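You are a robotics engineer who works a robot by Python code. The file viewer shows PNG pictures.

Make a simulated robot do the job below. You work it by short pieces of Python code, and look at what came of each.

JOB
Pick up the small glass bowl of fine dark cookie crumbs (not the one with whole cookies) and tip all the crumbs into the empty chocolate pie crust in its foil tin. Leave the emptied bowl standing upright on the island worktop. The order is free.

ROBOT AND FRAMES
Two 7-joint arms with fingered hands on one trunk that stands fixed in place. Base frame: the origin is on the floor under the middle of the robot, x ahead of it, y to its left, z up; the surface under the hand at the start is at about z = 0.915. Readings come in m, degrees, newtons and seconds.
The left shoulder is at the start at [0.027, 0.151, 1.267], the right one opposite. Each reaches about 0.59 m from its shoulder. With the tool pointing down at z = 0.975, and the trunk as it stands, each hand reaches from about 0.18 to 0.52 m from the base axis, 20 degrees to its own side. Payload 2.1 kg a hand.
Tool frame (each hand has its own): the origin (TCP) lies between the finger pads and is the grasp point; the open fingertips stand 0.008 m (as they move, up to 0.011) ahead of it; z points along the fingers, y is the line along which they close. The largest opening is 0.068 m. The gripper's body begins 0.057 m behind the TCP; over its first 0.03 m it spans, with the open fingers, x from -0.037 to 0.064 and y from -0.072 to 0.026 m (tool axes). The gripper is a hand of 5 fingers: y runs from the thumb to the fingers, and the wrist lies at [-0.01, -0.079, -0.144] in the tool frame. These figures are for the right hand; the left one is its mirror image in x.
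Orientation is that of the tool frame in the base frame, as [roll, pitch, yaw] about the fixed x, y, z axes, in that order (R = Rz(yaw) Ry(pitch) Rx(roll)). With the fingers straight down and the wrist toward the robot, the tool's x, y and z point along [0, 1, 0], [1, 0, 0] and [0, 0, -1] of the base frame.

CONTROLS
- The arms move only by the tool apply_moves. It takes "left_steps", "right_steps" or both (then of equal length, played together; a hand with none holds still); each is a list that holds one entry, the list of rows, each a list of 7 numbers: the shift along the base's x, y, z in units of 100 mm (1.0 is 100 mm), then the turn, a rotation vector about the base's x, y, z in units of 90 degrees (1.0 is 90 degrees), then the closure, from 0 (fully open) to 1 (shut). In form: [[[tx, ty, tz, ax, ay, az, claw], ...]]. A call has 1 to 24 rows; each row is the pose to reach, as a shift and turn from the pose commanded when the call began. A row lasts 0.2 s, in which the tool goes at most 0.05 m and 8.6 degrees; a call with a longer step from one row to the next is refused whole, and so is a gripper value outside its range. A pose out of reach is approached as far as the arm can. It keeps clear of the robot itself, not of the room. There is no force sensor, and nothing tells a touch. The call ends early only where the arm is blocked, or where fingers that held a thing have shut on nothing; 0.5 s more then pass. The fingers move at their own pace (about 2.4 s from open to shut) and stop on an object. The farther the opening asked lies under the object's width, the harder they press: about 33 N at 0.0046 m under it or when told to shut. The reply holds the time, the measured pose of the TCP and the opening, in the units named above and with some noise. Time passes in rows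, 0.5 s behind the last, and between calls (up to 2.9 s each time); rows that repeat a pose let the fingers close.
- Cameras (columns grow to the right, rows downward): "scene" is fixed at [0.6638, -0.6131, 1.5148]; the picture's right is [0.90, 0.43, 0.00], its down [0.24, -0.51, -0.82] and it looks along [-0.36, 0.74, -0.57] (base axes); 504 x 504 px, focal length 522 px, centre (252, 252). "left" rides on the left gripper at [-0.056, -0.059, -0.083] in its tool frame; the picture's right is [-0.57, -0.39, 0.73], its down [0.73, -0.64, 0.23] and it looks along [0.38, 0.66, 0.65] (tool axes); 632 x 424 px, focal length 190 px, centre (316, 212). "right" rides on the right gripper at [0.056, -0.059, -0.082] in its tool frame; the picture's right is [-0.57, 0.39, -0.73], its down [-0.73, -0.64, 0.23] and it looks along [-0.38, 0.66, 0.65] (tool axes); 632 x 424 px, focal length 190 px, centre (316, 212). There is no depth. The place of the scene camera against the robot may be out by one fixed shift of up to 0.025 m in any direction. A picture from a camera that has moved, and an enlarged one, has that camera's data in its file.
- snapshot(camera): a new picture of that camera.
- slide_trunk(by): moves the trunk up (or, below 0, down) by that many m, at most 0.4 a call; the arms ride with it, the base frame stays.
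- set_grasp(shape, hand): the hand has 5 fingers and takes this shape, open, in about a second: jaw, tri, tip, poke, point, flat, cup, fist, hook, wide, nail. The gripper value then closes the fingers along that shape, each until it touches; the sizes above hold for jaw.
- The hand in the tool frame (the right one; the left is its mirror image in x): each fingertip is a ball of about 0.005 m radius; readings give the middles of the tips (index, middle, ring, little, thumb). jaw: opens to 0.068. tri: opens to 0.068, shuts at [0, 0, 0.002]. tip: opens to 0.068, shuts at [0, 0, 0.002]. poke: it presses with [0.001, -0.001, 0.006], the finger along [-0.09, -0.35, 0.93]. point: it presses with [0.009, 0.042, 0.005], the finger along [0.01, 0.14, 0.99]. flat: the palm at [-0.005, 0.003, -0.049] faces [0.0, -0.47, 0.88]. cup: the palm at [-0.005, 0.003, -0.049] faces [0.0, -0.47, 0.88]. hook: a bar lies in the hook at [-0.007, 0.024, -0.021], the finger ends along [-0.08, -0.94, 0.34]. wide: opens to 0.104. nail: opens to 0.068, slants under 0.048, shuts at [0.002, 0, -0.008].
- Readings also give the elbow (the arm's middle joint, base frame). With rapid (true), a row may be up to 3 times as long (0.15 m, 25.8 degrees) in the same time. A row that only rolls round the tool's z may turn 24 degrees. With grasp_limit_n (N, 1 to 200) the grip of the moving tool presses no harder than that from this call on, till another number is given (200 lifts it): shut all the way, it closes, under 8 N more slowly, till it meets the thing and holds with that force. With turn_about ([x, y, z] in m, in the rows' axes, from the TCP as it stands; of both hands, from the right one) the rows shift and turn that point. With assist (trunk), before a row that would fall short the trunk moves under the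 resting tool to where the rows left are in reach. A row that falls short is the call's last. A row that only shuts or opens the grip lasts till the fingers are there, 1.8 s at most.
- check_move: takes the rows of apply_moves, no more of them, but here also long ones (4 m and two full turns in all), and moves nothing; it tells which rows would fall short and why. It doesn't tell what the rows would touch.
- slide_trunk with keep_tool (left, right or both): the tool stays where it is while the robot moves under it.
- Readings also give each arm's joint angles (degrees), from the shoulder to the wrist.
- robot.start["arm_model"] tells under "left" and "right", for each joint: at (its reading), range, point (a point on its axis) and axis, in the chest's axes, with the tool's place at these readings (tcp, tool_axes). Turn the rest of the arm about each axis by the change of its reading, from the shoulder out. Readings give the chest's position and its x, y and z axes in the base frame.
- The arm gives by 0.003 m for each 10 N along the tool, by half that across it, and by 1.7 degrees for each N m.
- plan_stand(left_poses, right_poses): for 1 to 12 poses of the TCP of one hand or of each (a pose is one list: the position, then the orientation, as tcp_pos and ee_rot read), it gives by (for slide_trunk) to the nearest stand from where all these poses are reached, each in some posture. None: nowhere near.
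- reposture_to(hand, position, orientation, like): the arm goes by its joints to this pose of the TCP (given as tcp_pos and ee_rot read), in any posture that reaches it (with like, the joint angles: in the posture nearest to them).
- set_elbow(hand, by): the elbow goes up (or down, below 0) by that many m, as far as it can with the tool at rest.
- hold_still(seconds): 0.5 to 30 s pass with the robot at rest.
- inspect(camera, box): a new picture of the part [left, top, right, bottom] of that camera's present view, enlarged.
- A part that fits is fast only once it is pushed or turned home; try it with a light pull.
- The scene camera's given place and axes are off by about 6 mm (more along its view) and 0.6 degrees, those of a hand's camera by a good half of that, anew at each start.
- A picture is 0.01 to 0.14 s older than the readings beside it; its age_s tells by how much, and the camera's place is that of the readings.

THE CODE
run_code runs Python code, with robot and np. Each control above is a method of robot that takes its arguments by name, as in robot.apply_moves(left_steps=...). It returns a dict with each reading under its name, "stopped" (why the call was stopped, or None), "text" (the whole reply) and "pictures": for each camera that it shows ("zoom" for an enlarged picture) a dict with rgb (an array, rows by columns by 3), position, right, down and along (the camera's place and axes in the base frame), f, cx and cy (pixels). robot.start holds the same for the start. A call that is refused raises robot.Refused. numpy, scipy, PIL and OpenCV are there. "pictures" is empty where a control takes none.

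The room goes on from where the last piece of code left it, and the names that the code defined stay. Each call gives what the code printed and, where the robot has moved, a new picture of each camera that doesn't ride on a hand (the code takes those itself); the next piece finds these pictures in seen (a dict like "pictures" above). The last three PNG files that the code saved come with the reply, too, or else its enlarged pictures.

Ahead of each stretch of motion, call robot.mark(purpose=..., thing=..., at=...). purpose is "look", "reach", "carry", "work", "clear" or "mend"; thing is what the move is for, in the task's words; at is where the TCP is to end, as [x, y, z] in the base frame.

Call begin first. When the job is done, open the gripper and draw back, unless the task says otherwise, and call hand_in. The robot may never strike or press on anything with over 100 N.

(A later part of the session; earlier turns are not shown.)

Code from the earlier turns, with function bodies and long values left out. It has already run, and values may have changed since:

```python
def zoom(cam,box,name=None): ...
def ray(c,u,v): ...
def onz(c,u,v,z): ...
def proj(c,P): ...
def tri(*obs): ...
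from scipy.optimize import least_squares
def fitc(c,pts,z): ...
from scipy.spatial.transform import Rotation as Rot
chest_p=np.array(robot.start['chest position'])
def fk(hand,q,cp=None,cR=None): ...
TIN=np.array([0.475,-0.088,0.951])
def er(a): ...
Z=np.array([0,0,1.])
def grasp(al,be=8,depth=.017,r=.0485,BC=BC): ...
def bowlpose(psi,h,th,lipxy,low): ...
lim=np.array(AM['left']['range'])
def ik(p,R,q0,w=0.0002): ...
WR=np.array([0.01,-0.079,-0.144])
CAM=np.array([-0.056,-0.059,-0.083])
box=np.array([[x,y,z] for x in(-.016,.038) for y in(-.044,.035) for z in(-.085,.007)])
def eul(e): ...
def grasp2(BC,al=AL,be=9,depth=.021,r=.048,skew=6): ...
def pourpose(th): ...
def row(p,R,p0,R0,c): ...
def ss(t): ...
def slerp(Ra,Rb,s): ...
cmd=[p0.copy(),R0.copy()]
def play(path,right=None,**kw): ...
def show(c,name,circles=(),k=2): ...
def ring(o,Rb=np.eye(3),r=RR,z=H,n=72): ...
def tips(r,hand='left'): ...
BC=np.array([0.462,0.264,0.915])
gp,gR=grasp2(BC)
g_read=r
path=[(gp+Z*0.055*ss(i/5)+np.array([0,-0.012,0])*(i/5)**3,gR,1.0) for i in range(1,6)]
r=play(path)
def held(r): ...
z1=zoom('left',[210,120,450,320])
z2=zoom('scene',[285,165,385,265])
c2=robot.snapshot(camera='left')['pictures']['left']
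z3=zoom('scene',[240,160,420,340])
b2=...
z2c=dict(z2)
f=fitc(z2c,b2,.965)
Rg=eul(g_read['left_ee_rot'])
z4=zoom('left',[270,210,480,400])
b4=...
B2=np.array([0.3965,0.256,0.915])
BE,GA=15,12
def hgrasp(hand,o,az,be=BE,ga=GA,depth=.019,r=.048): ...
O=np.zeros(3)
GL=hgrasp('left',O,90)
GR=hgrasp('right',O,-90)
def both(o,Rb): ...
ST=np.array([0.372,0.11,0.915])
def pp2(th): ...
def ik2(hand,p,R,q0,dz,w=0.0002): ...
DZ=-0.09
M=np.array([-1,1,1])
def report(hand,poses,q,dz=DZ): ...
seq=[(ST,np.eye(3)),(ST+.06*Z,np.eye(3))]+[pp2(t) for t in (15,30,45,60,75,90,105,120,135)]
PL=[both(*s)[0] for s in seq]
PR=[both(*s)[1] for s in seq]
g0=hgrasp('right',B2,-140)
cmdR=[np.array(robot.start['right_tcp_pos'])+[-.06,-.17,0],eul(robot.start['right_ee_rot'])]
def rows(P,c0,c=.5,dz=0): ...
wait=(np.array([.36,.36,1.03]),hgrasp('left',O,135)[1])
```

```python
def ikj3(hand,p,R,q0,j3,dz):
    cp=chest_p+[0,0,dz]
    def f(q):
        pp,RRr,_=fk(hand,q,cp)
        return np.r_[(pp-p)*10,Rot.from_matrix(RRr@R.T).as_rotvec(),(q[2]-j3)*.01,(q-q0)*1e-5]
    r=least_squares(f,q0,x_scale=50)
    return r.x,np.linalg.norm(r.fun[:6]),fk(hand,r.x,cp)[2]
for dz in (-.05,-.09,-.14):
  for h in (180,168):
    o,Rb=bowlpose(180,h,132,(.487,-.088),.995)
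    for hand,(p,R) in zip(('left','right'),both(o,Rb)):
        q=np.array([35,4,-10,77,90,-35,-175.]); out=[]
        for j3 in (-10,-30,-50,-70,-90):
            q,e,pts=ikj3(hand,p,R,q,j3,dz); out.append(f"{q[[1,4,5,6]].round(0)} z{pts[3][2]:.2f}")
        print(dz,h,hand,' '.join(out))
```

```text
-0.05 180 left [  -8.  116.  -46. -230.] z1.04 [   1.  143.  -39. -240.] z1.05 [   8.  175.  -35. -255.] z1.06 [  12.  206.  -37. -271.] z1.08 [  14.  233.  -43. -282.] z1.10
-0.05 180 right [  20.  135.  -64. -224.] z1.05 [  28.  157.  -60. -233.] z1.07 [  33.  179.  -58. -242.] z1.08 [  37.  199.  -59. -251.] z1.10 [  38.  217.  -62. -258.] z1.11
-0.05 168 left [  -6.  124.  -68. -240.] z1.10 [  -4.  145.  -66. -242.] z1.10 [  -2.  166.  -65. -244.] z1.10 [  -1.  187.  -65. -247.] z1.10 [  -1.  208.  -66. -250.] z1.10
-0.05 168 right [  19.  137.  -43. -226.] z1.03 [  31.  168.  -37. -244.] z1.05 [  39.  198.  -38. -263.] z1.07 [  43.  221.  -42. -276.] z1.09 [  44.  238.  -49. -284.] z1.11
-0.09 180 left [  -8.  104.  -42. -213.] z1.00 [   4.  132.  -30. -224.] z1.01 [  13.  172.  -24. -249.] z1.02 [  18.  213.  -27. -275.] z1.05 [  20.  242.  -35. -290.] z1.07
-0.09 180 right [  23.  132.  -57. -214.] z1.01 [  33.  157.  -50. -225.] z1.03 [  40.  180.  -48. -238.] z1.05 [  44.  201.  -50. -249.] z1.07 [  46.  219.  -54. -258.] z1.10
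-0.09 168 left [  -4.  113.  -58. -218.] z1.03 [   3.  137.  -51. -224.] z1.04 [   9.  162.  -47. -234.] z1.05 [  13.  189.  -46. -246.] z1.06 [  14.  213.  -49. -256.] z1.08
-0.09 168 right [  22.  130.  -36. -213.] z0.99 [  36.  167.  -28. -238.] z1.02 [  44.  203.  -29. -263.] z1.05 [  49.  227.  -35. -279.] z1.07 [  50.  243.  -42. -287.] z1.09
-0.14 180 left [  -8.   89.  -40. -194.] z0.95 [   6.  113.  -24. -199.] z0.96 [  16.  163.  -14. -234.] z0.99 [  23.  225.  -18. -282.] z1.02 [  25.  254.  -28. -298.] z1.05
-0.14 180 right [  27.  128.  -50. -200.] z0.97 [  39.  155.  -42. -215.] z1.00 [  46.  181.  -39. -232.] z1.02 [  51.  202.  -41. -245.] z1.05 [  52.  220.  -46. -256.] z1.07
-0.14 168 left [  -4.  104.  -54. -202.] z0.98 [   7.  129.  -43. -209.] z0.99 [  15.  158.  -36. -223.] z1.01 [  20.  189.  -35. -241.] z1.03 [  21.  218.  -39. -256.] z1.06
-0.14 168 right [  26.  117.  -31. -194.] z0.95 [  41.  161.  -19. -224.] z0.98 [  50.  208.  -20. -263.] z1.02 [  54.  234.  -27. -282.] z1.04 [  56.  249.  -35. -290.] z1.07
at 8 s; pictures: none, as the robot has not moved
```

```python
for dz in (-.09,-.13):
  for az in (-140,-130,-120,-110):
    p,R=hgrasp('right',B2,az); q=np.array([57,-21,-68,51,-151,41,213.]); out=[]
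    for j3 in (-80,-60,-40,-20):
        q,e,pts=ikj3('right',p,R,q,j3,dz); out.append(f"{q[[1,3,4,5,6]].round(0)} e{e:.2f}")
    print(dz,az,' '.join(out))
report('left',PL,np.array([60,26,-35,45,-90,106,100.]),-.11)
print()
report('right',PR,np.array([60,0,-40,45,-100,85,115.]),-.11)
```

```text
-0.09 -140 [ -19.   51. -145.   37.  222.] e0.00 [ -23.   51. -156.   43.  206.] e0.00 [ -29.   51. -168.   46.  191.] e0.00 [ -39.   51. -181.   47.  175.] e0.00
-0.09 -130 [ -18.   44. -119.   31.  194.] e0.00 [ -21.   44. -134.   39.  184.] e0.00 [ -27.   44. -148.   45.  173.] e0.00 [ -35.   44. -163.   49.  161.] e0.00
-0.09 -120 [-26.  20. -78.  34. 147.] e0.00 [ -27.   20. -100.   38.  147.] e0.00 [ -30.   21. -120.   41.  145.] e0.00 [ -33.   21. -138.   44.  142.] e0.00
-0.09 -110 [-27.  14. -65.  38. 128.] e0.11 [-28.  14. -87.  40. 129.] e0.11 [ -30.   14. -108.   43.  128.] e0.11 [ -32.   14. -127.   45.  127.] e0.11
-0.13 -140 [ -17.   58. -141.   43.  225.] e0.00 [ -21.   58. -154.   51.  210.] e0.00 [ -29.   58. -168.   56.  193.] e0.00 [ -41.   58. -183.   57.  177.] e0.00
-0.13 -130 [ -15.   52. -120.   37.  202.] e0.00 [ -19.   52. -135.   46.  191.] e0.00 [ -26.   52. -150.   54.  179.] e0.00 [ -36.   52. -166.   58.  166.] e0.00
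-0.13 -120 [-19.  39. -91.  36. 168.] e0.00 [ -21.   39. -111.   44.  165.] e0.00 [ -26.   39. -130.   51.  160.] e0.00 [ -32.   39. -147.   57.  152.] e0.00
-0.13 -110 [-28.  14. -64.  44. 133.] e0.06 [-29.  14. -86.  46. 134.] e0.06 [ -30.   14. -106.   49.  133.] e0.06 [ -32.   14. -126.   51.  132.] e0.06
[0.372 0.158 0.947] [ 61.  27. -31.  39. -87. 104.  97.] 0.0 el [0.21 0.24 1.07] w [0.412 0.27  1.061] 0.413 cam [0.334 0.239 1.021] 0.356 lo 0.921
[0.372 0.158 1.007] [ 65.  30. -29.  49. -84. 109. 109.] 0.0 el [0.21 0.25 1.09] w [0.412 0.27  1.121] 0.403 cam [0.334 0.239 1.081] 0.356 lo 0.981
[0.391 0.058 1.012] [ 59.  22. -30.  70. -91.  91. 117.] 0.0 el [0.22 0.22 1.06] w [0.4   0.17  1.132] 0.372 cam [0.335 0.139 1.074] 0.267 lo 0.994
[0.406 0.008 1.016] [  58.   17.  -33.   79. -101.   79.  116.] 0.0 el [0.22 0.2  1.05] w [0.383 0.12  1.135] 0.357 cam [0.336 0.089 1.062] 0.225 lo 0.995
[ 0.439 -0.012  1.019] [  58.   13.  -35.   76. -107.   69.  105.] 0.0 el [0.22 0.19 1.05] w [0.387 0.1   1.127] 0.363 cam [0.36  0.069 1.045] 0.195 lo 0.996
[ 0.468 -0.032  1.021] [  58.   10.  -37.   71. -112.   56.   93.] 0.0 el [0.22 0.17 1.05] w [0.39  0.08  1.112] 0.371 cam [0.385 0.049 1.026] 0.164 lo 0.999
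[ 0.492 -0.033  1.023] [  55.    8.  -36.   68. -111.   45.   76.] 0.0 el [0.22 0.17 1.04] w [0.393 0.079 1.09 ] 0.377 cam [0.411 0.048 1.006] 0.15 lo 1.002
[ 0.499 -0.034  1.028] [  51.    8.  -35.   69. -107.   35.   58.] 0.0 el [0.21 0.17 1.03] w [0.385 0.078 1.068] 0.375 cam [0.425 0.047 0.99 ] 0.144 lo 1.011
[ 0.487 -0.035  1.034] [ 43.   8. -33.  75. -99.  27.  36.] 0.0 el [0.19 0.17 1.01] w [0.367 0.077 1.043] 0.364 cam [0.425 0.046 0.979] 0.143 lo 1.012
[ 0.474 -0.036  1.042] [ 36.   2. -23.  76. -86.  30.   1.] 0.0 el [0.17 0.15 0.99] w [0.356 0.076 1.02 ] 0.363 cam [0.429 0.045 0.973] 0.141 lo 0.998
[ 0.463 -0.037  1.046] [ 32.  -6. -12.  71. -74.  41. -32.] 0.0 el [0.16 0.12 0.98] w [0.354 0.075 0.994] 0.372 cam [0.437 0.044 0.967] 0.138 lo 0.982

[0.372 0.062 0.947] [ 60.  -1. -37.  45. -98.  82. 119.] 0.0 el [ 0.22 -0.13  1.06] w [ 0.412 -0.05   1.061] 0.407 cam [ 0.334 -0.019  1.021] 0.157 lo 0.921
[0.372 0.062 1.007] [ 65.   0. -36.  54. -97.  88. 130.] 0.0 el [ 0.23 -0.14  1.08] w [ 0.412 -0.05   1.121] 0.398 cam [ 0.334 -0.019  1.081] 0.157 lo 0.981
[ 0.391 -0.038  1.012] [ 59.  18. -29.  71. -95.  91. 119.] 0.0 el [ 0.22 -0.21  1.06] w [ 0.4   -0.15   1.132] 0.372 cam [ 0.335 -0.119  1.074] 0.143 lo 0.994
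[ 0.406 -0.088  1.016] [ 54.  27. -24.  78. -94.  88. 106.] 0.0 el [ 0.2  -0.24  1.05] w [ 0.383 -0.2    1.135] 0.359 cam [ 0.336 -0.169  1.062] 0.161 lo 0.995
[ 0.439 -0.108  1.019] [ 54.  28. -21.  74. -96.  81.  90.] 0.0 el [ 0.2  -0.24  1.05] w [ 0.387 -0.22   1.127] 0.366 cam [ 0.36  -0.189  1.045] 0.153 lo 0.996
[ 0.468 -0.128  1.021] [ 52.  28. -18.  69. -95.  74.  72.] 0.0 el [ 0.2  -0.24  1.05] w [ 0.39  -0.24   1.112] 0.375 cam [ 0.385 -0.209  1.026] 0.151 lo 0.999
[ 0.492 -0.129  1.023] [ 50.  25. -14.  65. -94.  66.  53.] 0.0 el [ 0.2  -0.24  1.04] w [ 0.393 -0.241  1.09 ] 0.381 cam [ 0.411 -0.21   1.006] 0.138 lo 1.002
[ 0.499 -0.13   1.028] [ 45.  22.  -9.  66. -90.  60.  35.] 0.0 el [ 0.19 -0.23  1.03] w [ 0.385 -0.242  1.068] 0.379 cam [ 0.425 -0.211  0.99 ] 0.133 lo 1.011
[ 0.487 -0.131  1.034] [ 37.  19.  -2.  72. -85.  58.  17.] 0.0 el [ 0.17 -0.22  1.  ] w [ 0.367 -0.243  1.043] 0.369 cam [ 0.425 -0.212  0.979] 0.134 lo 1.012
[ 0.474 -0.132  1.042] [ 33.  15.   4.  73. -78.  60.  -3.] 0.0 el [ 0.16 -0.21  0.99] w [ 0.356 -0.244  1.02 ] 0.367 cam [ 0.429 -0.213  0.973] 0.133 lo 0.998
[ 0.463 -0.133  1.046] [ 32.  11.  10.  68. -71.  67. -25.] 0.0 el [ 0.16 -0.2   0.98] w [ 0.354 -0.245  0.994] 0.376 cam [ 0.437 -0.214  0.967] 0.132 lo 0.982
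at 8 s; pictures: none, as the robot has not moved
```

```python
B2=np.array([0.394,0.257,0.915]); ST=np.array([0.372,0.10,0.915])
_,Rt=grasp(252,5)
def towp(o,y,z): 
    p=o-Rt@np.array([0.009,y,0]); p[2]=z; return p
tA=towp(B2,.052,.985); tB=towp(B2,.052,.944); tC=towp(ST,.057,.944); tD=towp(ST,.05,.985); tE=towp(ST,.02,1.05)
print(tA,tB,tC,tD,tE)
print(robot.check_move(left_steps=[rows([(p,Rt) for p in (tA,tB,tC,tD,tE)],cmd,.6)])['text'])
a,Ra=cmd[0].copy(),cmd[1].copy()
N=7
path=[(a+(tA-a)*np.array([ss(i/N),ss(i/N),(i/N)**2]),slerp(Ra,Rt,ss(i/N)*.6+.4*i/N),0.6) for i in range(1,N+1)]
robot.mark(purpose='mend',thing='small glass bowl of cookie crumbs',at=[float(x) for x in tB])
r=play(path)
c2=robot.snapshot(camera='left')['pictures']['left']; show(c2,'c2.png',[ring(B2)])
z3=zoom('scene',[260,170,370,280]); show(z3,'z3.png')
```

```text
[0.38655177 0.2049521  0.985     ] [0.38655177 0.2049521  0.944     ] [0.36301257 0.04321491 0.944     ] [0.36516745 0.04984697 0.985     ] [0.37440269 0.0782701  1.05      ]
every row is in reach
left fingertips at the last pose, as now bent (base frame): [[0.374, 0.071, 1.051], [0.366, 0.079, 1.049], [0.357, 0.087, 1.051], [0.35, 0.097, 1.06], [0.388, 0.085, 1.058]]
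stopped: None
time: 10.3
left_tcp_pos: [0.385, 0.203, 0.9867]
left_ee_rot: [175.1, -0.1, 162.0]
left_grip_width: 0.0274
left_shape: jaw
left_fingertips: [[-0.004, 0.0195, 0.0034], [0.0061, 0.0179, 0.0029], [0.0178, 0.0179, -0.0001], [0.0281, 0.0205, -0.0085], [-0.0007, -0.0192, 0.0021]]
left_joint angles: [52.3, 31.9, -66.1, 82.7, 19.4, -104.6, 113.0]
left_elbow: [0.1853, 0.2464, 1.1498]
right_tcp_pos: [0.3338, -0.297, 1.2162]
right_ee_rot: [-180.0, -0.1, 90.1]
right_grip_width: 0.0678
right_shape: jaw
right_fingertips: [[0.0041, 0.0379, 0.0023], [-0.0074, 0.039, 0.0035], [-0.0177, 0.0396, -0.0009], [-0.0277, 0.0366, -0.0115], [0.0001, -0.0383, 0.0008]]
right_joint angles: [60.4, 79.2, -29.2, 108.3, 78.1, -86.4, 23.2]
right_elbow: [0.0816, -0.3622, 1.2579]
left joints allow a turn about the tool's z of: [180.0, -60.0]
trunk travel left (down, up): [-0.506, 0.397]
chest position: [0.0125, -0.0015, 1.2681]
chest axes: [[0.9994, 0.0, -0.0348], [0.0, 1.0, 0.001], [0.0348, -0.001, 0.9994]]
err [-0.0016 -0.002   0.0017] [-0.06  0.13  0.  ]
at 10 s; pictures: scene, c2.png, z3.png
```

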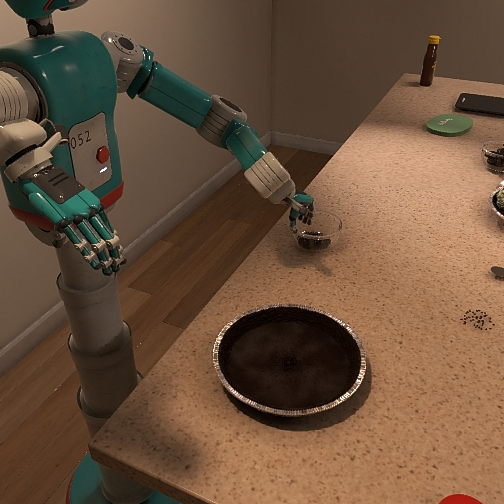

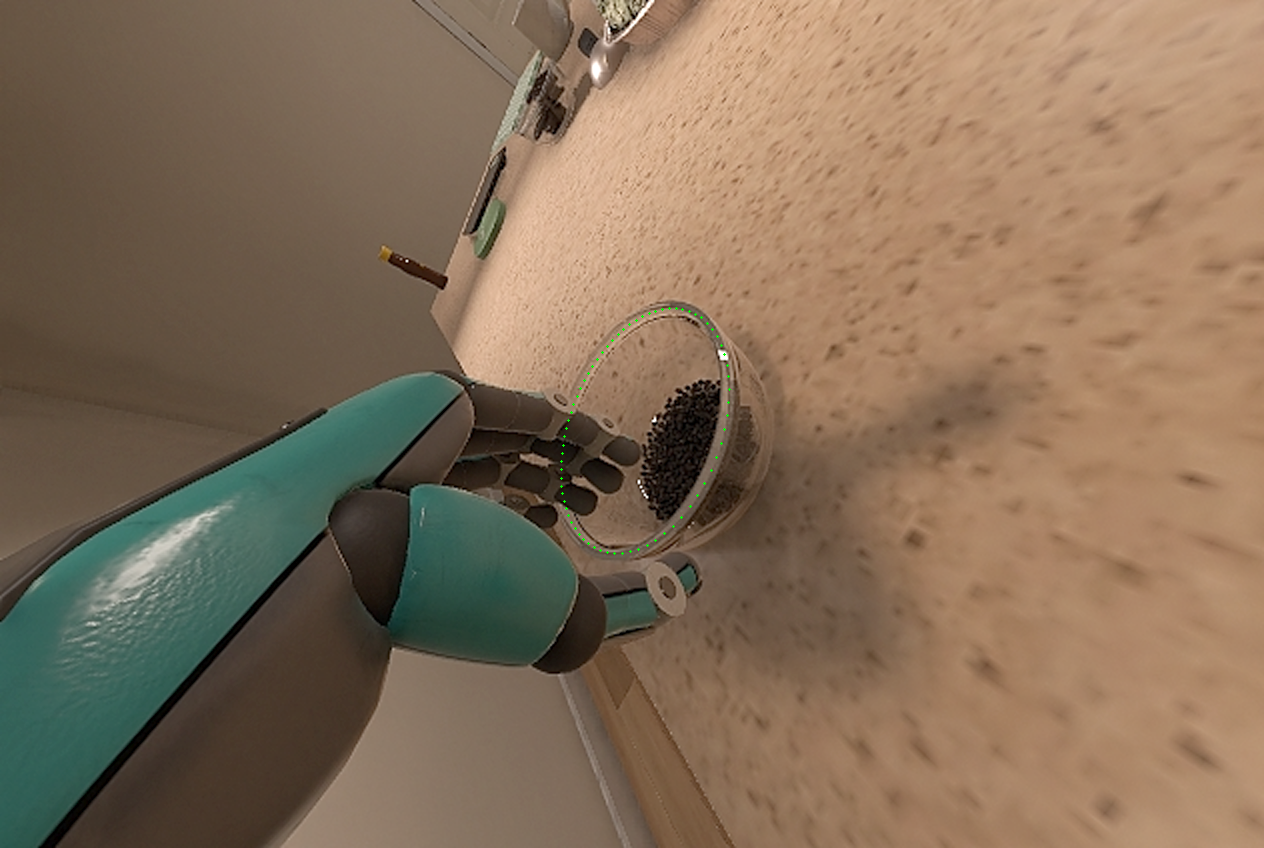

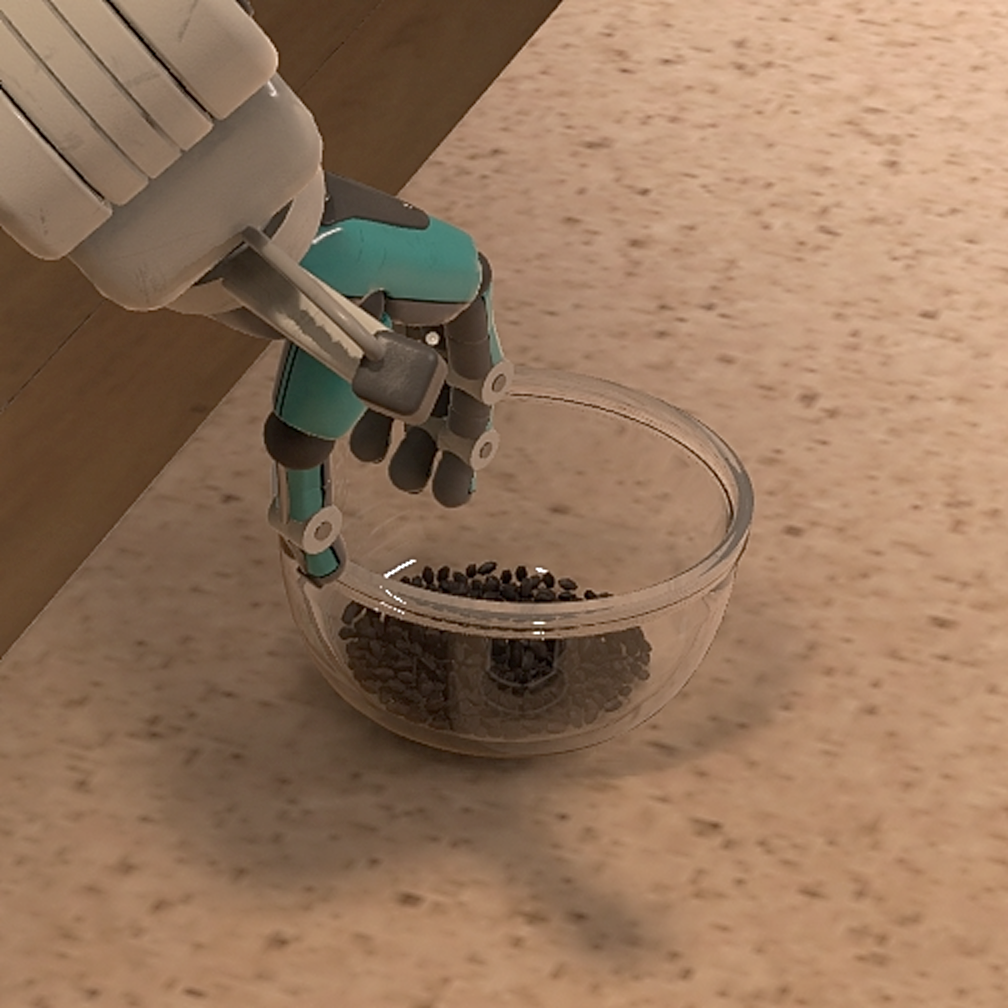

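```python
off=np.array([0.001,0.001,-0.0015])
path=[(tA+(tB+off-tA)*ss(i/4),Rt,.6) for i in range(1,5)]
N=12
path+=[(tB+off+(tC-tB)*ss(i/N),Rt,.6) for i in range(1,N+1)]
robot.mark(purpose='mend',thing='small glass bowl of cookie crumbs',at=[float(x) for x in tC])
r=play(path)
c2=robot.snapshot(camera='left')['pictures']['left']; show(c2,'c2.png',[ring(ST)])
z3=zoom('scene',[215,200,345,330]); show(z3,'z3.png')
```

```text
stopped: None
time: 14.6
left_tcp_pos: [0.362, 0.0441, 0.9436]
left_ee_rot: [174.9, 0.0, 161.9]
left_grip_width: 0.0273
left_shape: jaw
left_fingertips: [[-0.0044, 0.0181, 0.0032], [0.0061, 0.0179, 0.0029], [0.0178, 0.0179, -0.0001], [0.0281, 0.0205, -0.0085], [-0.0007, -0.0192, 0.0021]]
left_joint angles: [52.3, -3.0, -75.8, 55.1, 15.9, -106.0, 127.2]
left_elbow: [0.1973, 0.1156, 1.1343]
right_tcp_pos: [0.3325, -0.2978, 1.2166]
right_ee_rot: [-180.0, -0.1, 90.1]
right_grip_width: 0.0678
right_shape: jaw
right_fingertips: [[0.0041, 0.0379, 0.0023], [-0.0074, 0.039, 0.0035], [-0.0177, 0.0396, -0.0009], [-0.0277, 0.0366, -0.0115], [0.0001, -0.0383, 0.0008]]
right_joint angles: [60.6, 79.0, -29.2, 108.5, 78.0, -86.5, 23.4]
right_elbow: [0.0816, -0.3622, 1.2579]
left joints allow a turn about the tool's z of: [130.0, -20.0]
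trunk travel left (down, up): [-0.506, 0.397]
chest position: [0.0118, -0.0022, 1.2685]
chest axes: [[0.9994, 0.0001, -0.0347], [0.0, 1.0, 0.0019], [0.0347, -0.0019, 0.9994]]
err [-0.002  -0.0001  0.0011] [ 0.1  -0.03 -0.1 ]
at 15 s; pictures: scene, c2.png, z3.png
```

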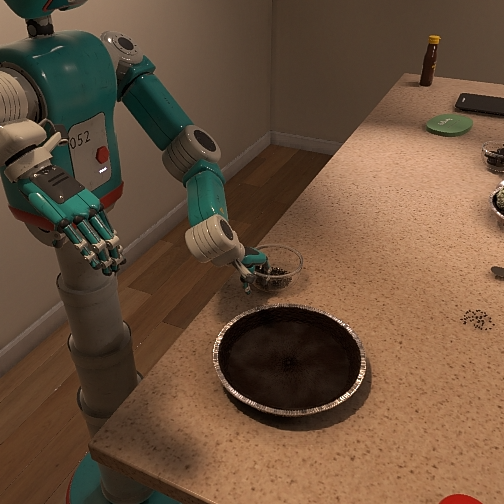

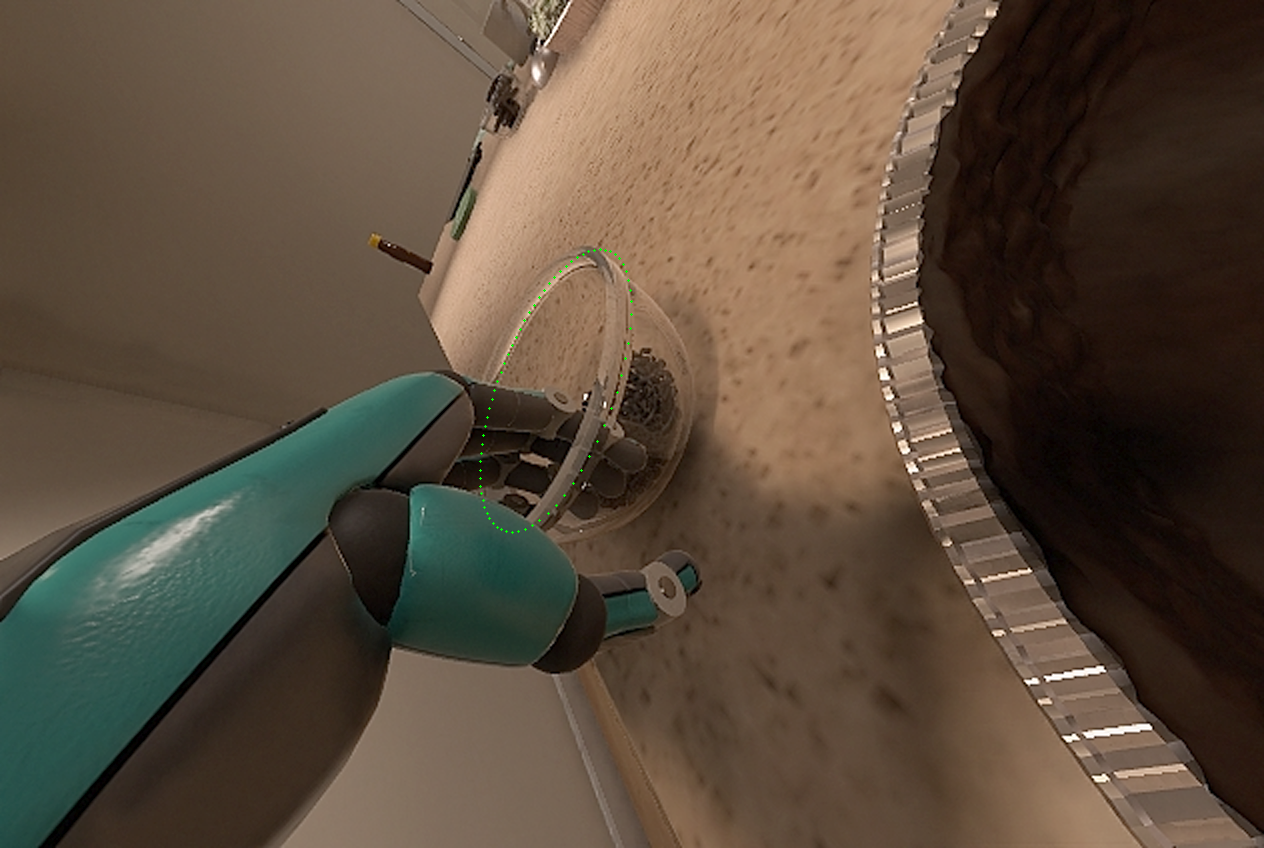

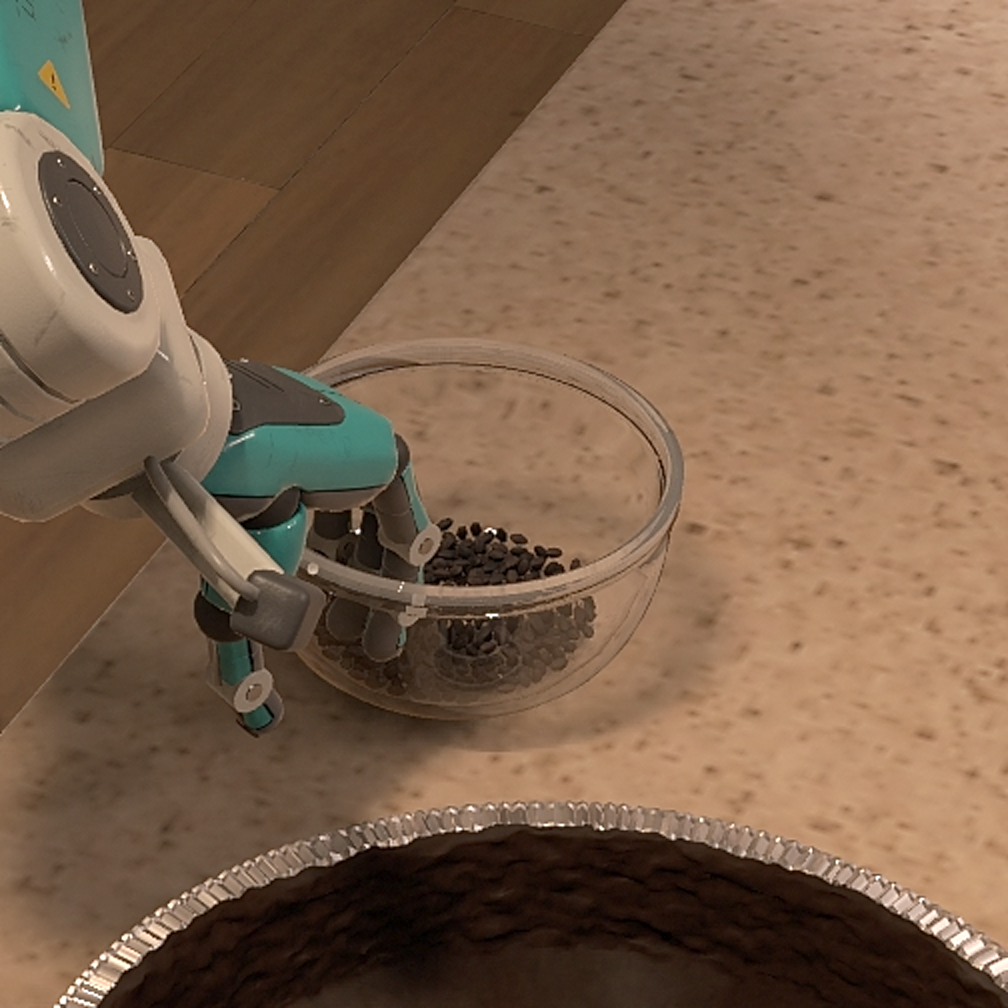

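```python
BE,GA,YW=14,10,8
GL=hgrasp('left',O,90,BE,GA); GR=hgrasp('right',O,-90,BE,GA)
RS=Rot.from_euler('z',YW,degrees=True).as_matrix()
ST=np.array([0.371,0.101,0.915])
(gl,RL),(gr,RRt)=both(ST,RS)
DZ=-0.11
hiL=gl-RL[:,2]*.045-DZ*Z; hiR=gr-RRt[:,2]*.045-DZ*Z
tE=np.array([.385,.10,1.04]); _,RE=grasp(235,12)
qE,e,_=ik2('left',tE,RE,np.array(r['left_joint angles']),0); print(qE.round(0),e)
qL,e,pts=ikj3('left',hiL,RL,np.array([63,30,-35,50,-90,104,110.]),-38,0); print(qL.round(0),e,pts[3])
qR,e,pts=ikj3('right',hiR,RRt,np.array([63,0,-40,50,-97,88,125.]),-40,0); print(qR.round(0),e,pts[3])
for hand,a,b in (('left',qE,qL),('right',np.array(r['right_joint angles']),qR)):
    for s in np.linspace(0,1,9):
        p,R,pts=fk(hand,a+(b-a)*s); print(hand,p.round(3),'cam',(p+R@(CAM*(M if hand=='right' else 1))).round(3))
print(hiL,hiR)
```

```text
[  66.   19.  -82.   90.   23. -115.  115.] 0.0001345249857864324
[ 59.  40. -38.  63. -74.  94. 115.] 3.72336174326042e-07 [0.18856381 0.28008472 1.18760839]
[ 75.  -4. -40.  25. -91.  91. 107.] 2.0867967661696175e-06 [ 0.24150897 -0.11678612  1.22342126]
left [0.385 0.1   1.04 ] cam [0.388 0.006 1.109]
left [0.456 0.077 1.065] cam [0.417 0.005 1.147]
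left [0.506 0.06  1.115] cam [0.426 0.012 1.185]
left [0.525 0.047 1.166] cam [0.419 0.025 1.209]
left [0.517 0.038 1.197] cam [0.402 0.045 1.214]
left [0.492 0.037 1.198] cam [0.382 0.075 1.204]
left [0.459 0.055 1.172] cam [0.362 0.118 1.186]
left [0.419 0.096 1.132] cam [0.342 0.173 1.173]
left [0.371 0.16  1.1  ] cam [0.319 0.233 1.174]
right [ 0.331 -0.295  1.217] cam [ 0.271 -0.239  1.299]
right [ 0.424 -0.305  1.254] cam [ 0.343 -0.243  1.31 ]
right [ 0.486 -0.304  1.298] cam [ 0.392 -0.239  1.321]
right [ 0.523 -0.273  1.331] cam [ 0.422 -0.216  1.319]
right [ 0.54  -0.206  1.34 ] cam [ 0.436 -0.174  1.3  ]
right [ 0.538 -0.113  1.314] cam [ 0.434 -0.124  1.264]
right [ 0.512 -0.022  1.251] cam [ 0.416 -0.081  1.22 ]
right [0.458 0.036 1.168] cam [ 0.388 -0.055  1.186]
right [0.387 0.044 1.1  ] cam [ 0.358 -0.04   1.174]
[0.37056572 0.16023715 1.09999996] [0.38691052 0.0439379  1.09999996]
at 15 s; pictures: none, as the robot has not moved
```

```python
BE,GA,YW=14,8,2
GL=hgrasp('left',O,90,BE,GA); GR=hgrasp('right',O,-90,BE,GA)
RS=Rot.from_euler('z',YW,degrees=True).as_matrix()
(gl,RL),(gr,RRt)=both(ST,RS)
hiL=gl-RL[:,2]*.05-DZ*Z; hiR=gr-RRt[:,2]*.05-DZ*Z
qL,e1,_=ikj3('left',hiL,RL,np.array([63,30,-35,50,-90,104,110.]),-36,0)
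qR,e2,_=ikj3('right',hiR,RRt,np.array([63,0,-40,50,-97,88,125.]),-42,0)
print(qL.round(0),qR.round(0),e1,e2)
print(ik2('left',gl,RL,qL,DZ)[:2],ik2('right',gr,RRt,qR,DZ)[:2])
assert e1<1e-3 and e2<1e-3 and qL[5]<110 and qR[3]>40
a=cmd[0].copy(); tE=np.array([.40,.075,1.035]); _,RE=grasp(234,20)
path=[(a+[.001,.004,.008],Rt,.6),(a+[.002,.006,.027],Rt,.6),(a+[.008,.012,.05],slerp(Rt,RE,.25),.6),(a+[.022,.022,.075],slerp(Rt,RE,.58),.6),(a+[.033,.029,.089],slerp(Rt,RE,.88),.6),(tE,RE,.6)]
robot.mark(purpose='reach',thing='small glass bowl of cookie crumbs',at=[float(x) for x in gl])
r=play(path)
def e_of(R): return [float(x) for x in Rot.from_matrix(R).as_euler('xyz',degrees=True)]
def fl(v): return [float(x) for x in v]
if r['stopped'] is None and r['left_tcp_pos'][2]>1.03:
    r=robot.reposture_to(hand='left',position=fl(hiL),orientation=e_of(RL),like=fl(qL)); print(r['stopped'],r['text'])
```

```text
[ 63.  36. -36.  56. -78. 100. 109.] [ 66.   6. -42.  55. -91.  85. 125.] 1.7268186879325793e-07 1.2826641682854748e-07
(array([ 55.44052867,  34.47780346, -36.81546308,  56.78122735,
       -79.22408099,  93.86712573, 104.45530208]), np.float64(3.0310974685500085e-05)) (array([ 60.07835634,   3.75581674, -43.96600928,  51.96213435,
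       -93.30732816,  79.34555476, 119.3034288 ]), np.float64(2.3929957833410423e-05))
stopped: None
time: 16.1
left_tcp_pos: [0.3981, 0.0746, 1.0355]
left_ee_rot: [160.1, 0.1, 143.9]
left_grip_width: 0.0275
left_shape: jaw
left_fingertips: [[-0.0044, 0.0181, 0.0032], [0.0061, 0.0179, 0.0029], [0.0178, 0.0179, -0.0001], [0.0281, 0.0205, -0.0085], [-0.0007, -0.0192, 0.0021]]
left_joint angles: [68.7, 10.0, -90.0, 80.4, 19.7, -114.5, 118.1]
left_elbow: [0.2291, 0.165, 1.1813]
right_tcp_pos: [0.3325, -0.2978, 1.2166]
right_ee_rot: [-180.0, -0.1, 90.1]
right_grip_width: 0.0678
right_shape: jaw
right_fingertips: [[0.0041, 0.0379, 0.0023], [-0.0074, 0.039, 0.0035], [-0.0177, 0.0396, -0.0009], [-0.0277, 0.0366, -0.0115], [0.0001, -0.0383, 0.0008]]
right_joint angles: [60.5, 79.1, -29.2, 108.5, 78.1, -86.4, 23.4]
right_elbow: [0.0816, -0.3622, 1.2579]
left joints allow a turn about the tool's z of: [190.0, -50.0]
trunk travel left (down, up): [-0.506, 0.397]
chest position: [0.0119, -0.0021, 1.2686]
chest axes: [[0.9994, 0.0001, -0.0348], [0.0, 1.0, 0.0018], [0.0348, -0.0018, 0.9994]]
err [-0.0019 -0.0004  0.0005] [-0.14 -0.02 -0.1 ]
None time: 20.1
left_tcp_pos: [0.3759, 0.1629, 1.1052]
left_ee_rot: [166.1, 7.9, 0.1]
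left_grip_width: 0.0275
left_shape: jaw
left_fingertips: [[-0.0044, 0.0181, 0.0032], [0.0061, 0.0179, 0.0029], [0.0178, 0.0179, -0.0001], [0.0281, 0.0205, -0.0085], [-0.0007, -0.0192, 0.0021]]
left_joint angles: [62.7, 36.8, -36.5, 56.8, -76.7, 99.9, 109.0]
left_elbow: [0.1962, 0.272, 1.1953]
right_tcp_pos: [0.3331, -0.2967, 1.2164]
right_ee_rot: [-180.0, -0.1, 90.1]
right_grip_width: 0.0678
right_shape: jaw
right_fingertips: [[0.0041, 0.0379, 0.0023], [-0.0074, 0.039, 0.0035], [-0.0177, 0.0396, -0.0009], [-0.0277, 0.0366, -0.0115], [0.0001, -0.0383, 0.0008]]
right_joint angles: [60.8, 78.9, -29.1, 108.2, 78.2, -86.8, 23.2]
right_elbow: [0.0833, -0.3652, 1.2621]
trunk travel left (down, up): [-0.506, 0.397]
chest position: [0.0117, -0.0012, 1.2669]
chest axes: [[0.9994, 0.0, -0.0352], [0.0, 1.0, 0.0006], [0.0352, -0.0006, 0.9994]]
at 20 s; pictures: scene
```

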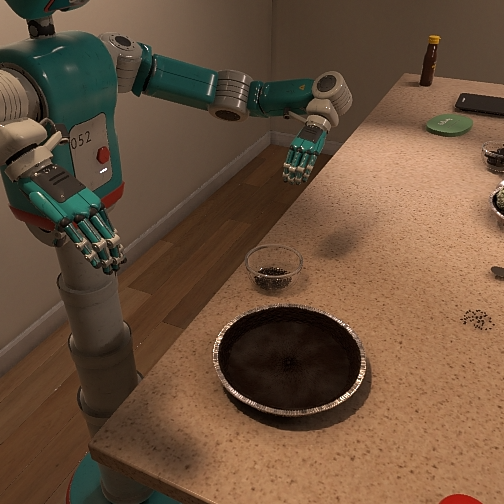

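```python
z5=zoom('scene',[232,226,316,310]); show(z5,'z5.png')
robot.mark(purpose='reach',thing='small glass bowl of cookie crumbs',at=fl(gr))
r=robot.reposture_to(hand='right',position=fl(hiR),orientation=e_of(RRt),like=fl(qR)); print(r['stopped'],r['right_tcp_pos'],r['right_joint angles'])
if r['stopped'] is None and np.linalg.norm(r['right_tcp_pos']-hiR)<.006:
    r=robot.slide_trunk(by=DZ); print(r['stopped'],r['text'])
zL=zoom('left',[240,120,480,300]); show(zL,'zL.png',[ring(ST)])
zR=zoom('right',[152,120,392,300]); show(zR,'zR.png',[ring(ST)])
print(hiL+DZ*Z,hiR+DZ*Z)
```

```text
None [0.3801, 0.0408, 1.1049] [65.3, 7.5, -43.8, 58.3, -89.6, 83.5, 126.6]
None time: 26.5
left_tcp_pos: [0.3775, 0.163, 0.9964]
left_ee_rot: [166.0, 7.8, 0.0]
left_grip_width: 0.0275
left_shape: jaw
left_fingertips: [[-0.0044, 0.0181, 0.0032], [0.0061, 0.0179, 0.0029], [0.0178, 0.0179, -0.0001], [0.0281, 0.0205, -0.0085], [-0.0007, -0.0192, 0.0021]]
left_joint angles: [66.9, 43.5, -48.8, 62.9, -66.0, 92.9, 109.5]
left_elbow: [0.1947, 0.2859, 1.091]
right_tcp_pos: [0.3791, 0.0418, 0.9962]
right_ee_rot: [165.8, -7.9, -176.1]
right_grip_width: 0.0679
right_shape: jaw
right_fingertips: [[0.0041, 0.0379, 0.0023], [-0.0074, 0.039, 0.0035], [-0.0177, 0.0396, -0.0009], [-0.0279, 0.0368, -0.0129], [0.0001, -0.0383, 0.0008]]
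right_joint angles: [72.2, 14.3, -59.7, 63.6, -75.6, 74.1, 128.4]
right_elbow: [0.2382, -0.1859, 1.0886]
trunk travel left (down, up): [-0.396, 0.507]
chest position: [0.021, 0.0016, 1.1575]
chest axes: [[0.9976, -0.0001, -0.0693], [0.0, 1.0, -0.0011], [0.0693, 0.0011, 0.9976]]
[0.3758612  0.16118469 0.99504264] [0.38004763 0.04130101 0.99504264]
at 27 s; pictures: scene, z5.png, zL.png, zR.png
```

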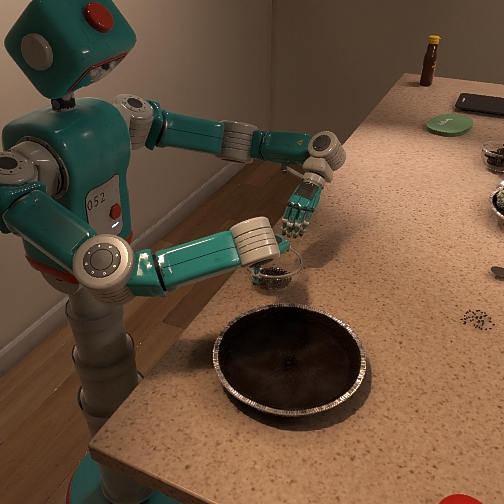

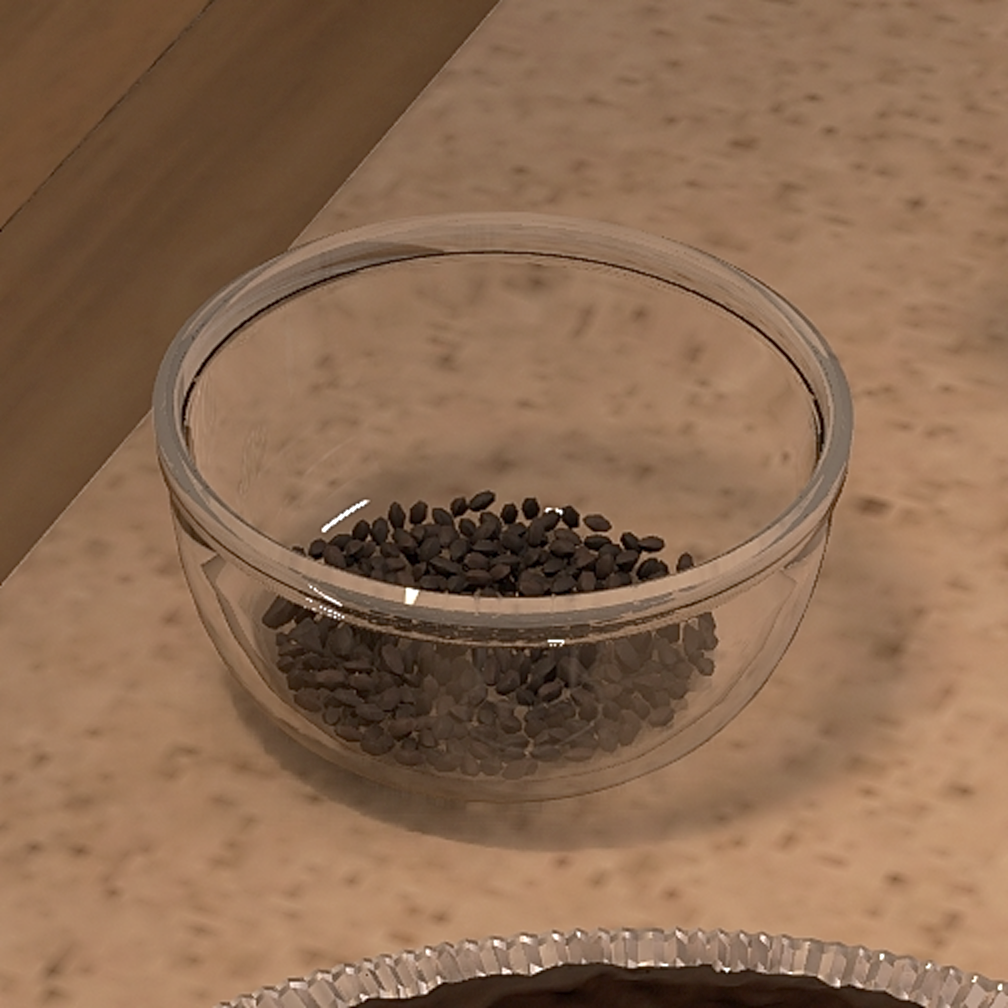

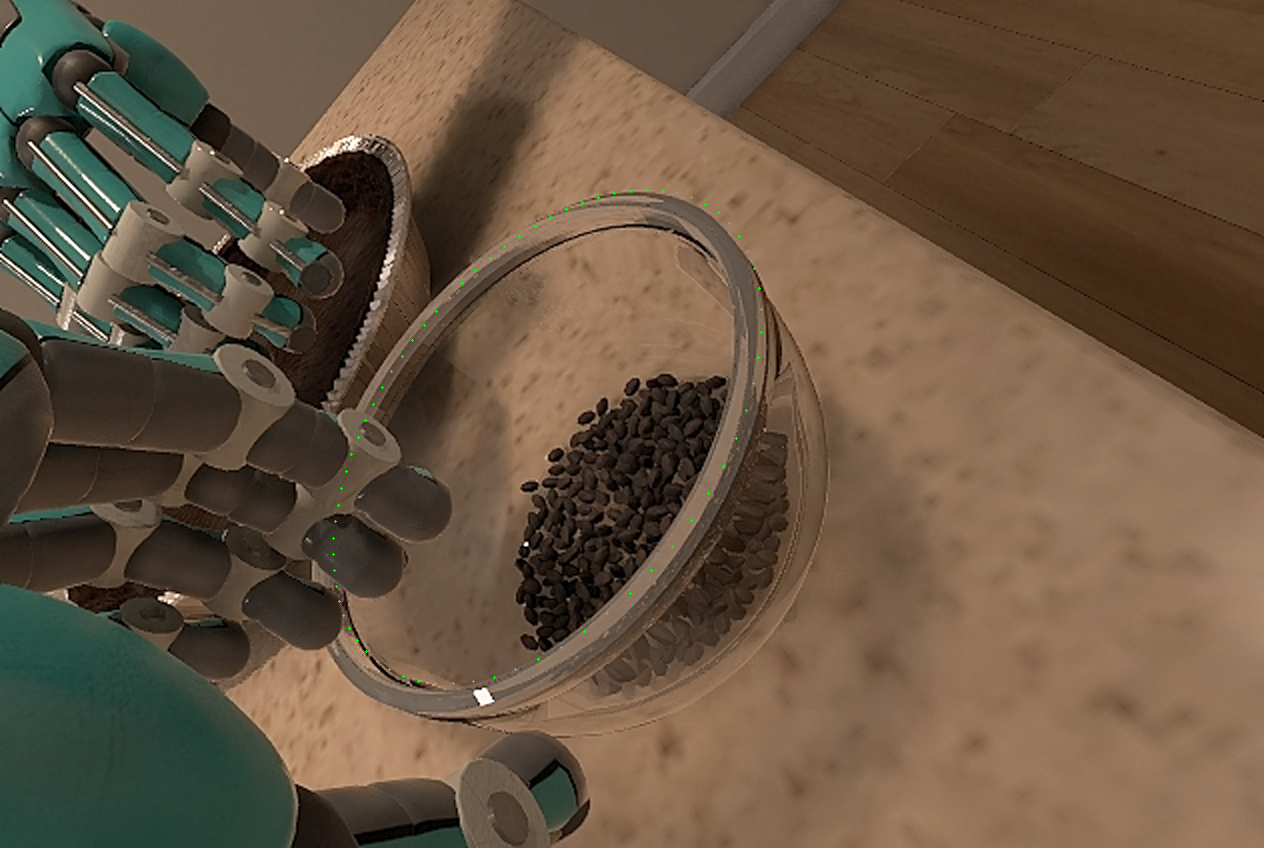

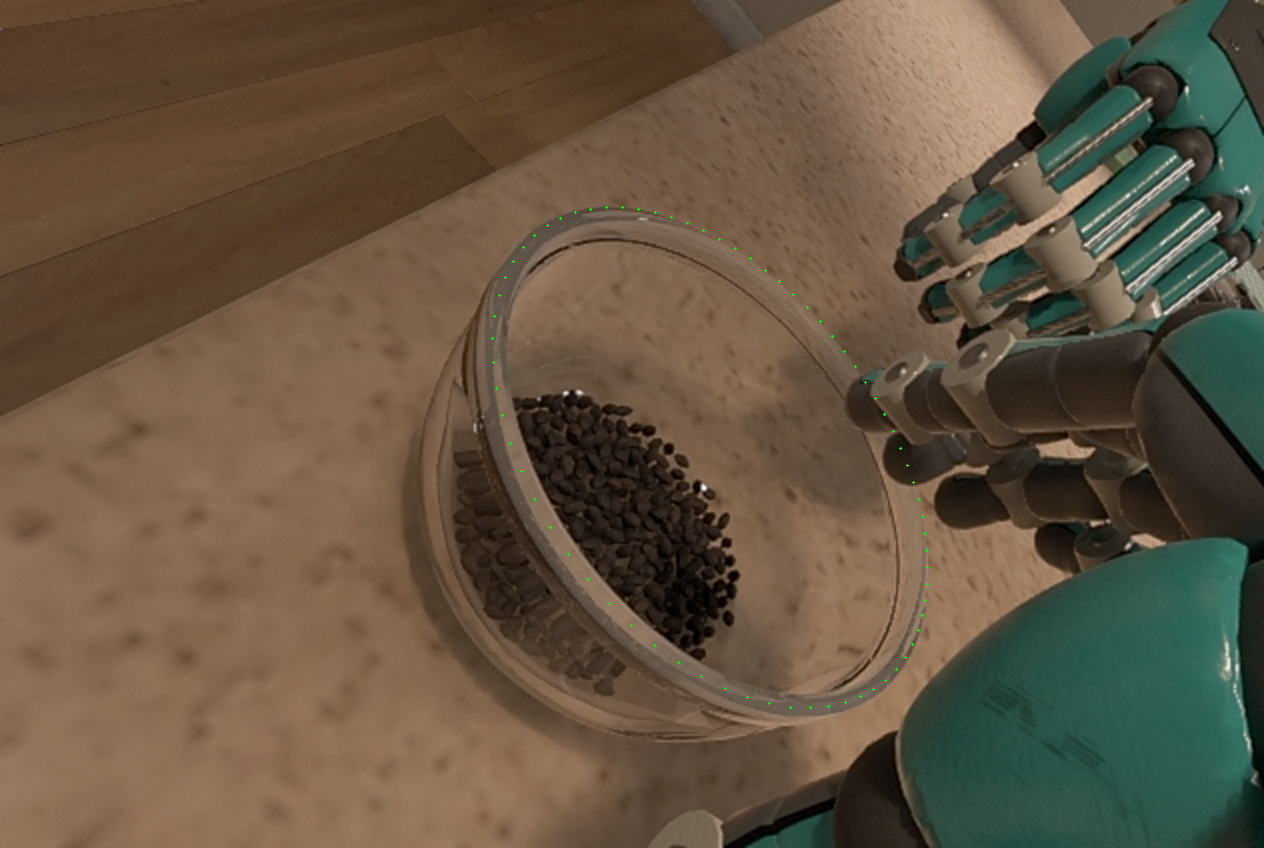

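```python
bL=np.array([(365,398),(430,305),(490,252),(560,212),(635,193),(700,208),(745,255),(767,330),(758,430),(725,515),(680,582),(620,645),(550,695),(480,717),(410,714),(360,690),(330,650)])/2
bR=np.array([(850,368),(800,305),(740,255),(680,222),(610,209),(550,222),(505,262),(480,325),(482,410),(505,490),(550,570),(620,645),(700,694),(790,716),(860,703),(905,665),(925,600),(922,520)])/2
bS=np.array([(153,410),(170,345),(220,290),(290,248),(400,218),(500,211),(620,224),(720,258),(800,310),(845,375),(853,430),(830,500),(770,560),(670,605),(520,627),(380,614),(270,572),(190,505)])/2
z5c=dict(z5); z5c['cx']=z5['cx']-13.5*1.19; z5c['cy']=z5['cy']-5*1.19
for z in (.964,.966,.968,.97): print(z,fitc(zL,bL,z),fitc(zR,bR,z),fitc(z5c,bS,z))
cL=[hiL+DZ*Z,RL.copy()]; cR=[hiR+DZ*Z,RRt.copy()]
from scipy.interpolate import PchipInterpolator as PC
def pp2(th):
    lip=np.array([PC([0,30,60,75,90,140],[.322,.365,.432,.465,.483,.488])(th),PC([0,15,35,60,140],[.075,0.0,-.06,-.084,-.088])(th)])
    low=PC([0,15,50,95,120,140],[.965,.974,.972,.974,.988,1.0])(th)
    h=PC([0,60,140],[182,175,175])(th)
    return bowlpose(180,float(h),th,lip,float(low))
seq=[(ST,RS),(ST+.04*Z,RS)]+[pp2(t) for t in (0,8,15,25,35,45,55,65,75,85,95,105,113,120,127,134,140)]
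PL=[both(*s)[0] for s in seq]; PR=[both(*s)[1] for s in seq]
print(robot.check_move(left_steps=[rows(PL,cL,1)],right_steps=[rows(PR,cR,1)])['text'])
report('left',PL[::2],np.array(r['left_joint angles']),DZ); report('right',PR[::2],np.array(r['right_joint angles']),DZ)
```

```text
0.964 (array([0.3754, 0.0992, 0.0585]), np.float64(0.0018)) (array([0.3712, 0.101 , 0.0552]), np.float64(0.001)) (array([0.3692, 0.1031, 0.0537]), np.float64(0.0011))
0.966 (array([0.3745, 0.102 , 0.0574]), np.float64(0.0018)) (array([0.3705, 0.0983, 0.0541]), np.float64(0.001)) (array([0.3703, 0.1005, 0.0535]), np.float64(0.0011))
0.968 (array([0.3737, 0.1048, 0.0562]), np.float64(0.0018)) (array([0.3699, 0.0956, 0.0531]), np.float64(0.001)) (array([0.3714, 0.0979, 0.0533]), np.float64(0.0011))
0.97 (array([0.3728, 0.1075, 0.0551]), np.float64(0.0017)) (array([0.3692, 0.093 , 0.052 ]), np.float64(0.0009)) (array([0.3724, 0.0953, 0.0532]), np.float64(0.0011))
every row is in reach
left fingertips at the last pose, as now bent (base frame): [[0.464, -0.056, 1.045], [0.457, -0.056, 1.053], [0.447, -0.054, 1.059], [0.434, -0.054, 1.061], [0.47, -0.02, 1.054]]
right fingertips at the last pose, as now bent (base frame): [[0.457, -0.096, 1.04], [0.45, -0.094, 1.049], [0.44, -0.093, 1.055], [0.424, -0.097, 1.054], [0.459, -0.171, 1.057]]
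[0.369 0.149 0.947] [ 60.  39. -51.  57. -68.  88. 103.] 0.0 el [0.19 0.27 1.07] w [0.395 0.261 1.065] 0.394 cam [0.323 0.226 1.02 ] 0.349 lo 0.924
[0.374 0.125 0.997] [ 66.  38. -51.  64. -68.  89. 114.] 0.0 el [0.2  0.27 1.09] w [0.4   0.237 1.115] 0.383 cam [0.327 0.202 1.07 ] 0.326 lo 0.974
[0.398 0.048 1.012] [ 68.  30. -52.  72. -77.  75. 116.] 0.0 el [0.22 0.24 1.09] w [0.397 0.158 1.134] 0.37 cam [0.337 0.127 1.071] 0.255 lo 0.993
[ 0.432 -0.015  1.017] [ 69.  20. -55.  71. -88.  61. 107.] 0.0 el [0.23 0.21 1.09] w [0.395 0.098 1.131] 0.372 cam [0.359 0.068 1.052] 0.195 lo 0.995
[ 0.471 -0.038  1.02 ] [ 67.  14. -54.  64. -92.  48.  88.] 0.0 el [0.23 0.19 1.08] w [0.401 0.079 1.112] 0.382 cam [0.393 0.048 1.026] 0.158 lo 0.997
[ 0.501 -0.04   1.022] [ 62.  10. -48.  59. -89.  36.  61.] 0.0 el [0.23 0.17 1.06] w [0.405 0.079 1.081] 0.391 cam [0.427 0.045 0.998] 0.142 lo 1.002
[ 0.502 -0.04   1.029] [ 52.   8. -38.  62. -83.  30.  29.] 0.0 el [0.21 0.17 1.03] w [0.392 0.081 1.049] 0.386 cam [0.441 0.044 0.979] 0.137 lo 1.012
[ 0.487 -0.04   1.04 ] [ 42.   3. -25.  66. -75.  34.  -4.] 0.0 el [0.19 0.15 1.  ] w [0.377 0.081 1.022] 0.38 cam [0.444 0.044 0.971] 0.135 lo 1.0
[ 0.475 -0.039  1.046] [ 38.  -3. -16.  63. -67.  43. -30.] 0.0 el [0.18 0.13 0.99] w [0.373 0.082 0.999] 0.385 cam [0.45  0.043 0.967] 0.133 lo 0.988
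[ 0.464 -0.038  1.049] [ 38.  -7.  -9.  55. -61.  54. -52.] 0.0 el [0.18 0.12 1.  ] w [0.375 0.081 0.978] 0.396 cam [0.457 0.042 0.965] 0.131 lo 0.976
[0.373 0.053 0.947] [ 66.   8. -62.  52. -77.  71. 119.] 0.0 el [ 0.23 -0.16  1.07] w [ 0.406 -0.057  1.065] 0.4 cam [ 0.332 -0.027  1.02 ] 0.156 lo 0.924
[0.377 0.029 0.997] [ 71.  14. -59.  59. -74.  76. 125.] 0.0 el [ 0.24 -0.18  1.09] w [ 0.411 -0.081  1.115] 0.391 cam [ 0.336 -0.052  1.07 ] 0.144 lo 0.974
[ 0.397 -0.048  1.012] [ 69.  31. -54.  74. -76.  73. 117.] 0.0 el [ 0.22 -0.25  1.09] w [ 0.394 -0.159  1.134] 0.367 cam [ 0.335 -0.127  1.071] 0.145 lo 0.993
[ 0.426 -0.111  1.017] [ 63.  42. -48.  79. -78.  65. 100.] 0.0 el [ 0.19 -0.28  1.09] w [ 0.377 -0.219  1.131] 0.356 cam [ 0.344 -0.185  1.052] 0.163 lo 0.995
[ 0.463 -0.134  1.02 ] [ 57.  43. -43.  78. -80.  53.  81.] 0.0 el [ 0.18 -0.29  1.07] w [ 0.374 -0.238  1.112] 0.359 cam [ 0.371 -0.206  1.026] 0.157 lo 0.997
[ 0.493 -0.136  1.022] [ 51.  38. -36.  73. -78.  43.  56.] 0.0 el [ 0.18 -0.27  1.05] w [ 0.378 -0.237  1.081] 0.367 cam [ 0.404 -0.208  0.998] 0.139 lo 1.002
[ 0.494 -0.136  1.029] [ 40.  33. -23.  75. -72.  38.  27.] 0.0 el [ 0.16 -0.26  1.02] w [ 0.365 -0.236  1.049] 0.363 cam [ 0.418 -0.209  0.979] 0.133 lo 1.012
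[ 0.479 -0.135  1.04 ] [ 31.  25. -11.  78. -66.  42.  -1.] 0.0 el [ 0.15 -0.24  0.99] w [ 0.35  -0.235  1.022] 0.358 cam [ 0.422 -0.209  0.971] 0.132 lo 1.0
[ 0.467 -0.134  1.046] [ 28.  19.  -3.  75. -60.  50. -23.] 0.0 el [ 0.14 -0.22  0.98] w [ 0.345 -0.235  0.999] 0.363 cam [ 0.428 -0.21   0.967] 0.131 lo 0.988
[ 0.455 -0.133  1.049] [ 29.  14.   3.  69. -55.  60. -42.] 0.0 el [ 0.15 -0.2   0.98] w [ 0.347 -0.235  0.978] 0.375 cam [ 0.435 -0.211  0.965] 0.129 lo 0.976
at 27 s; pictures: scene
```

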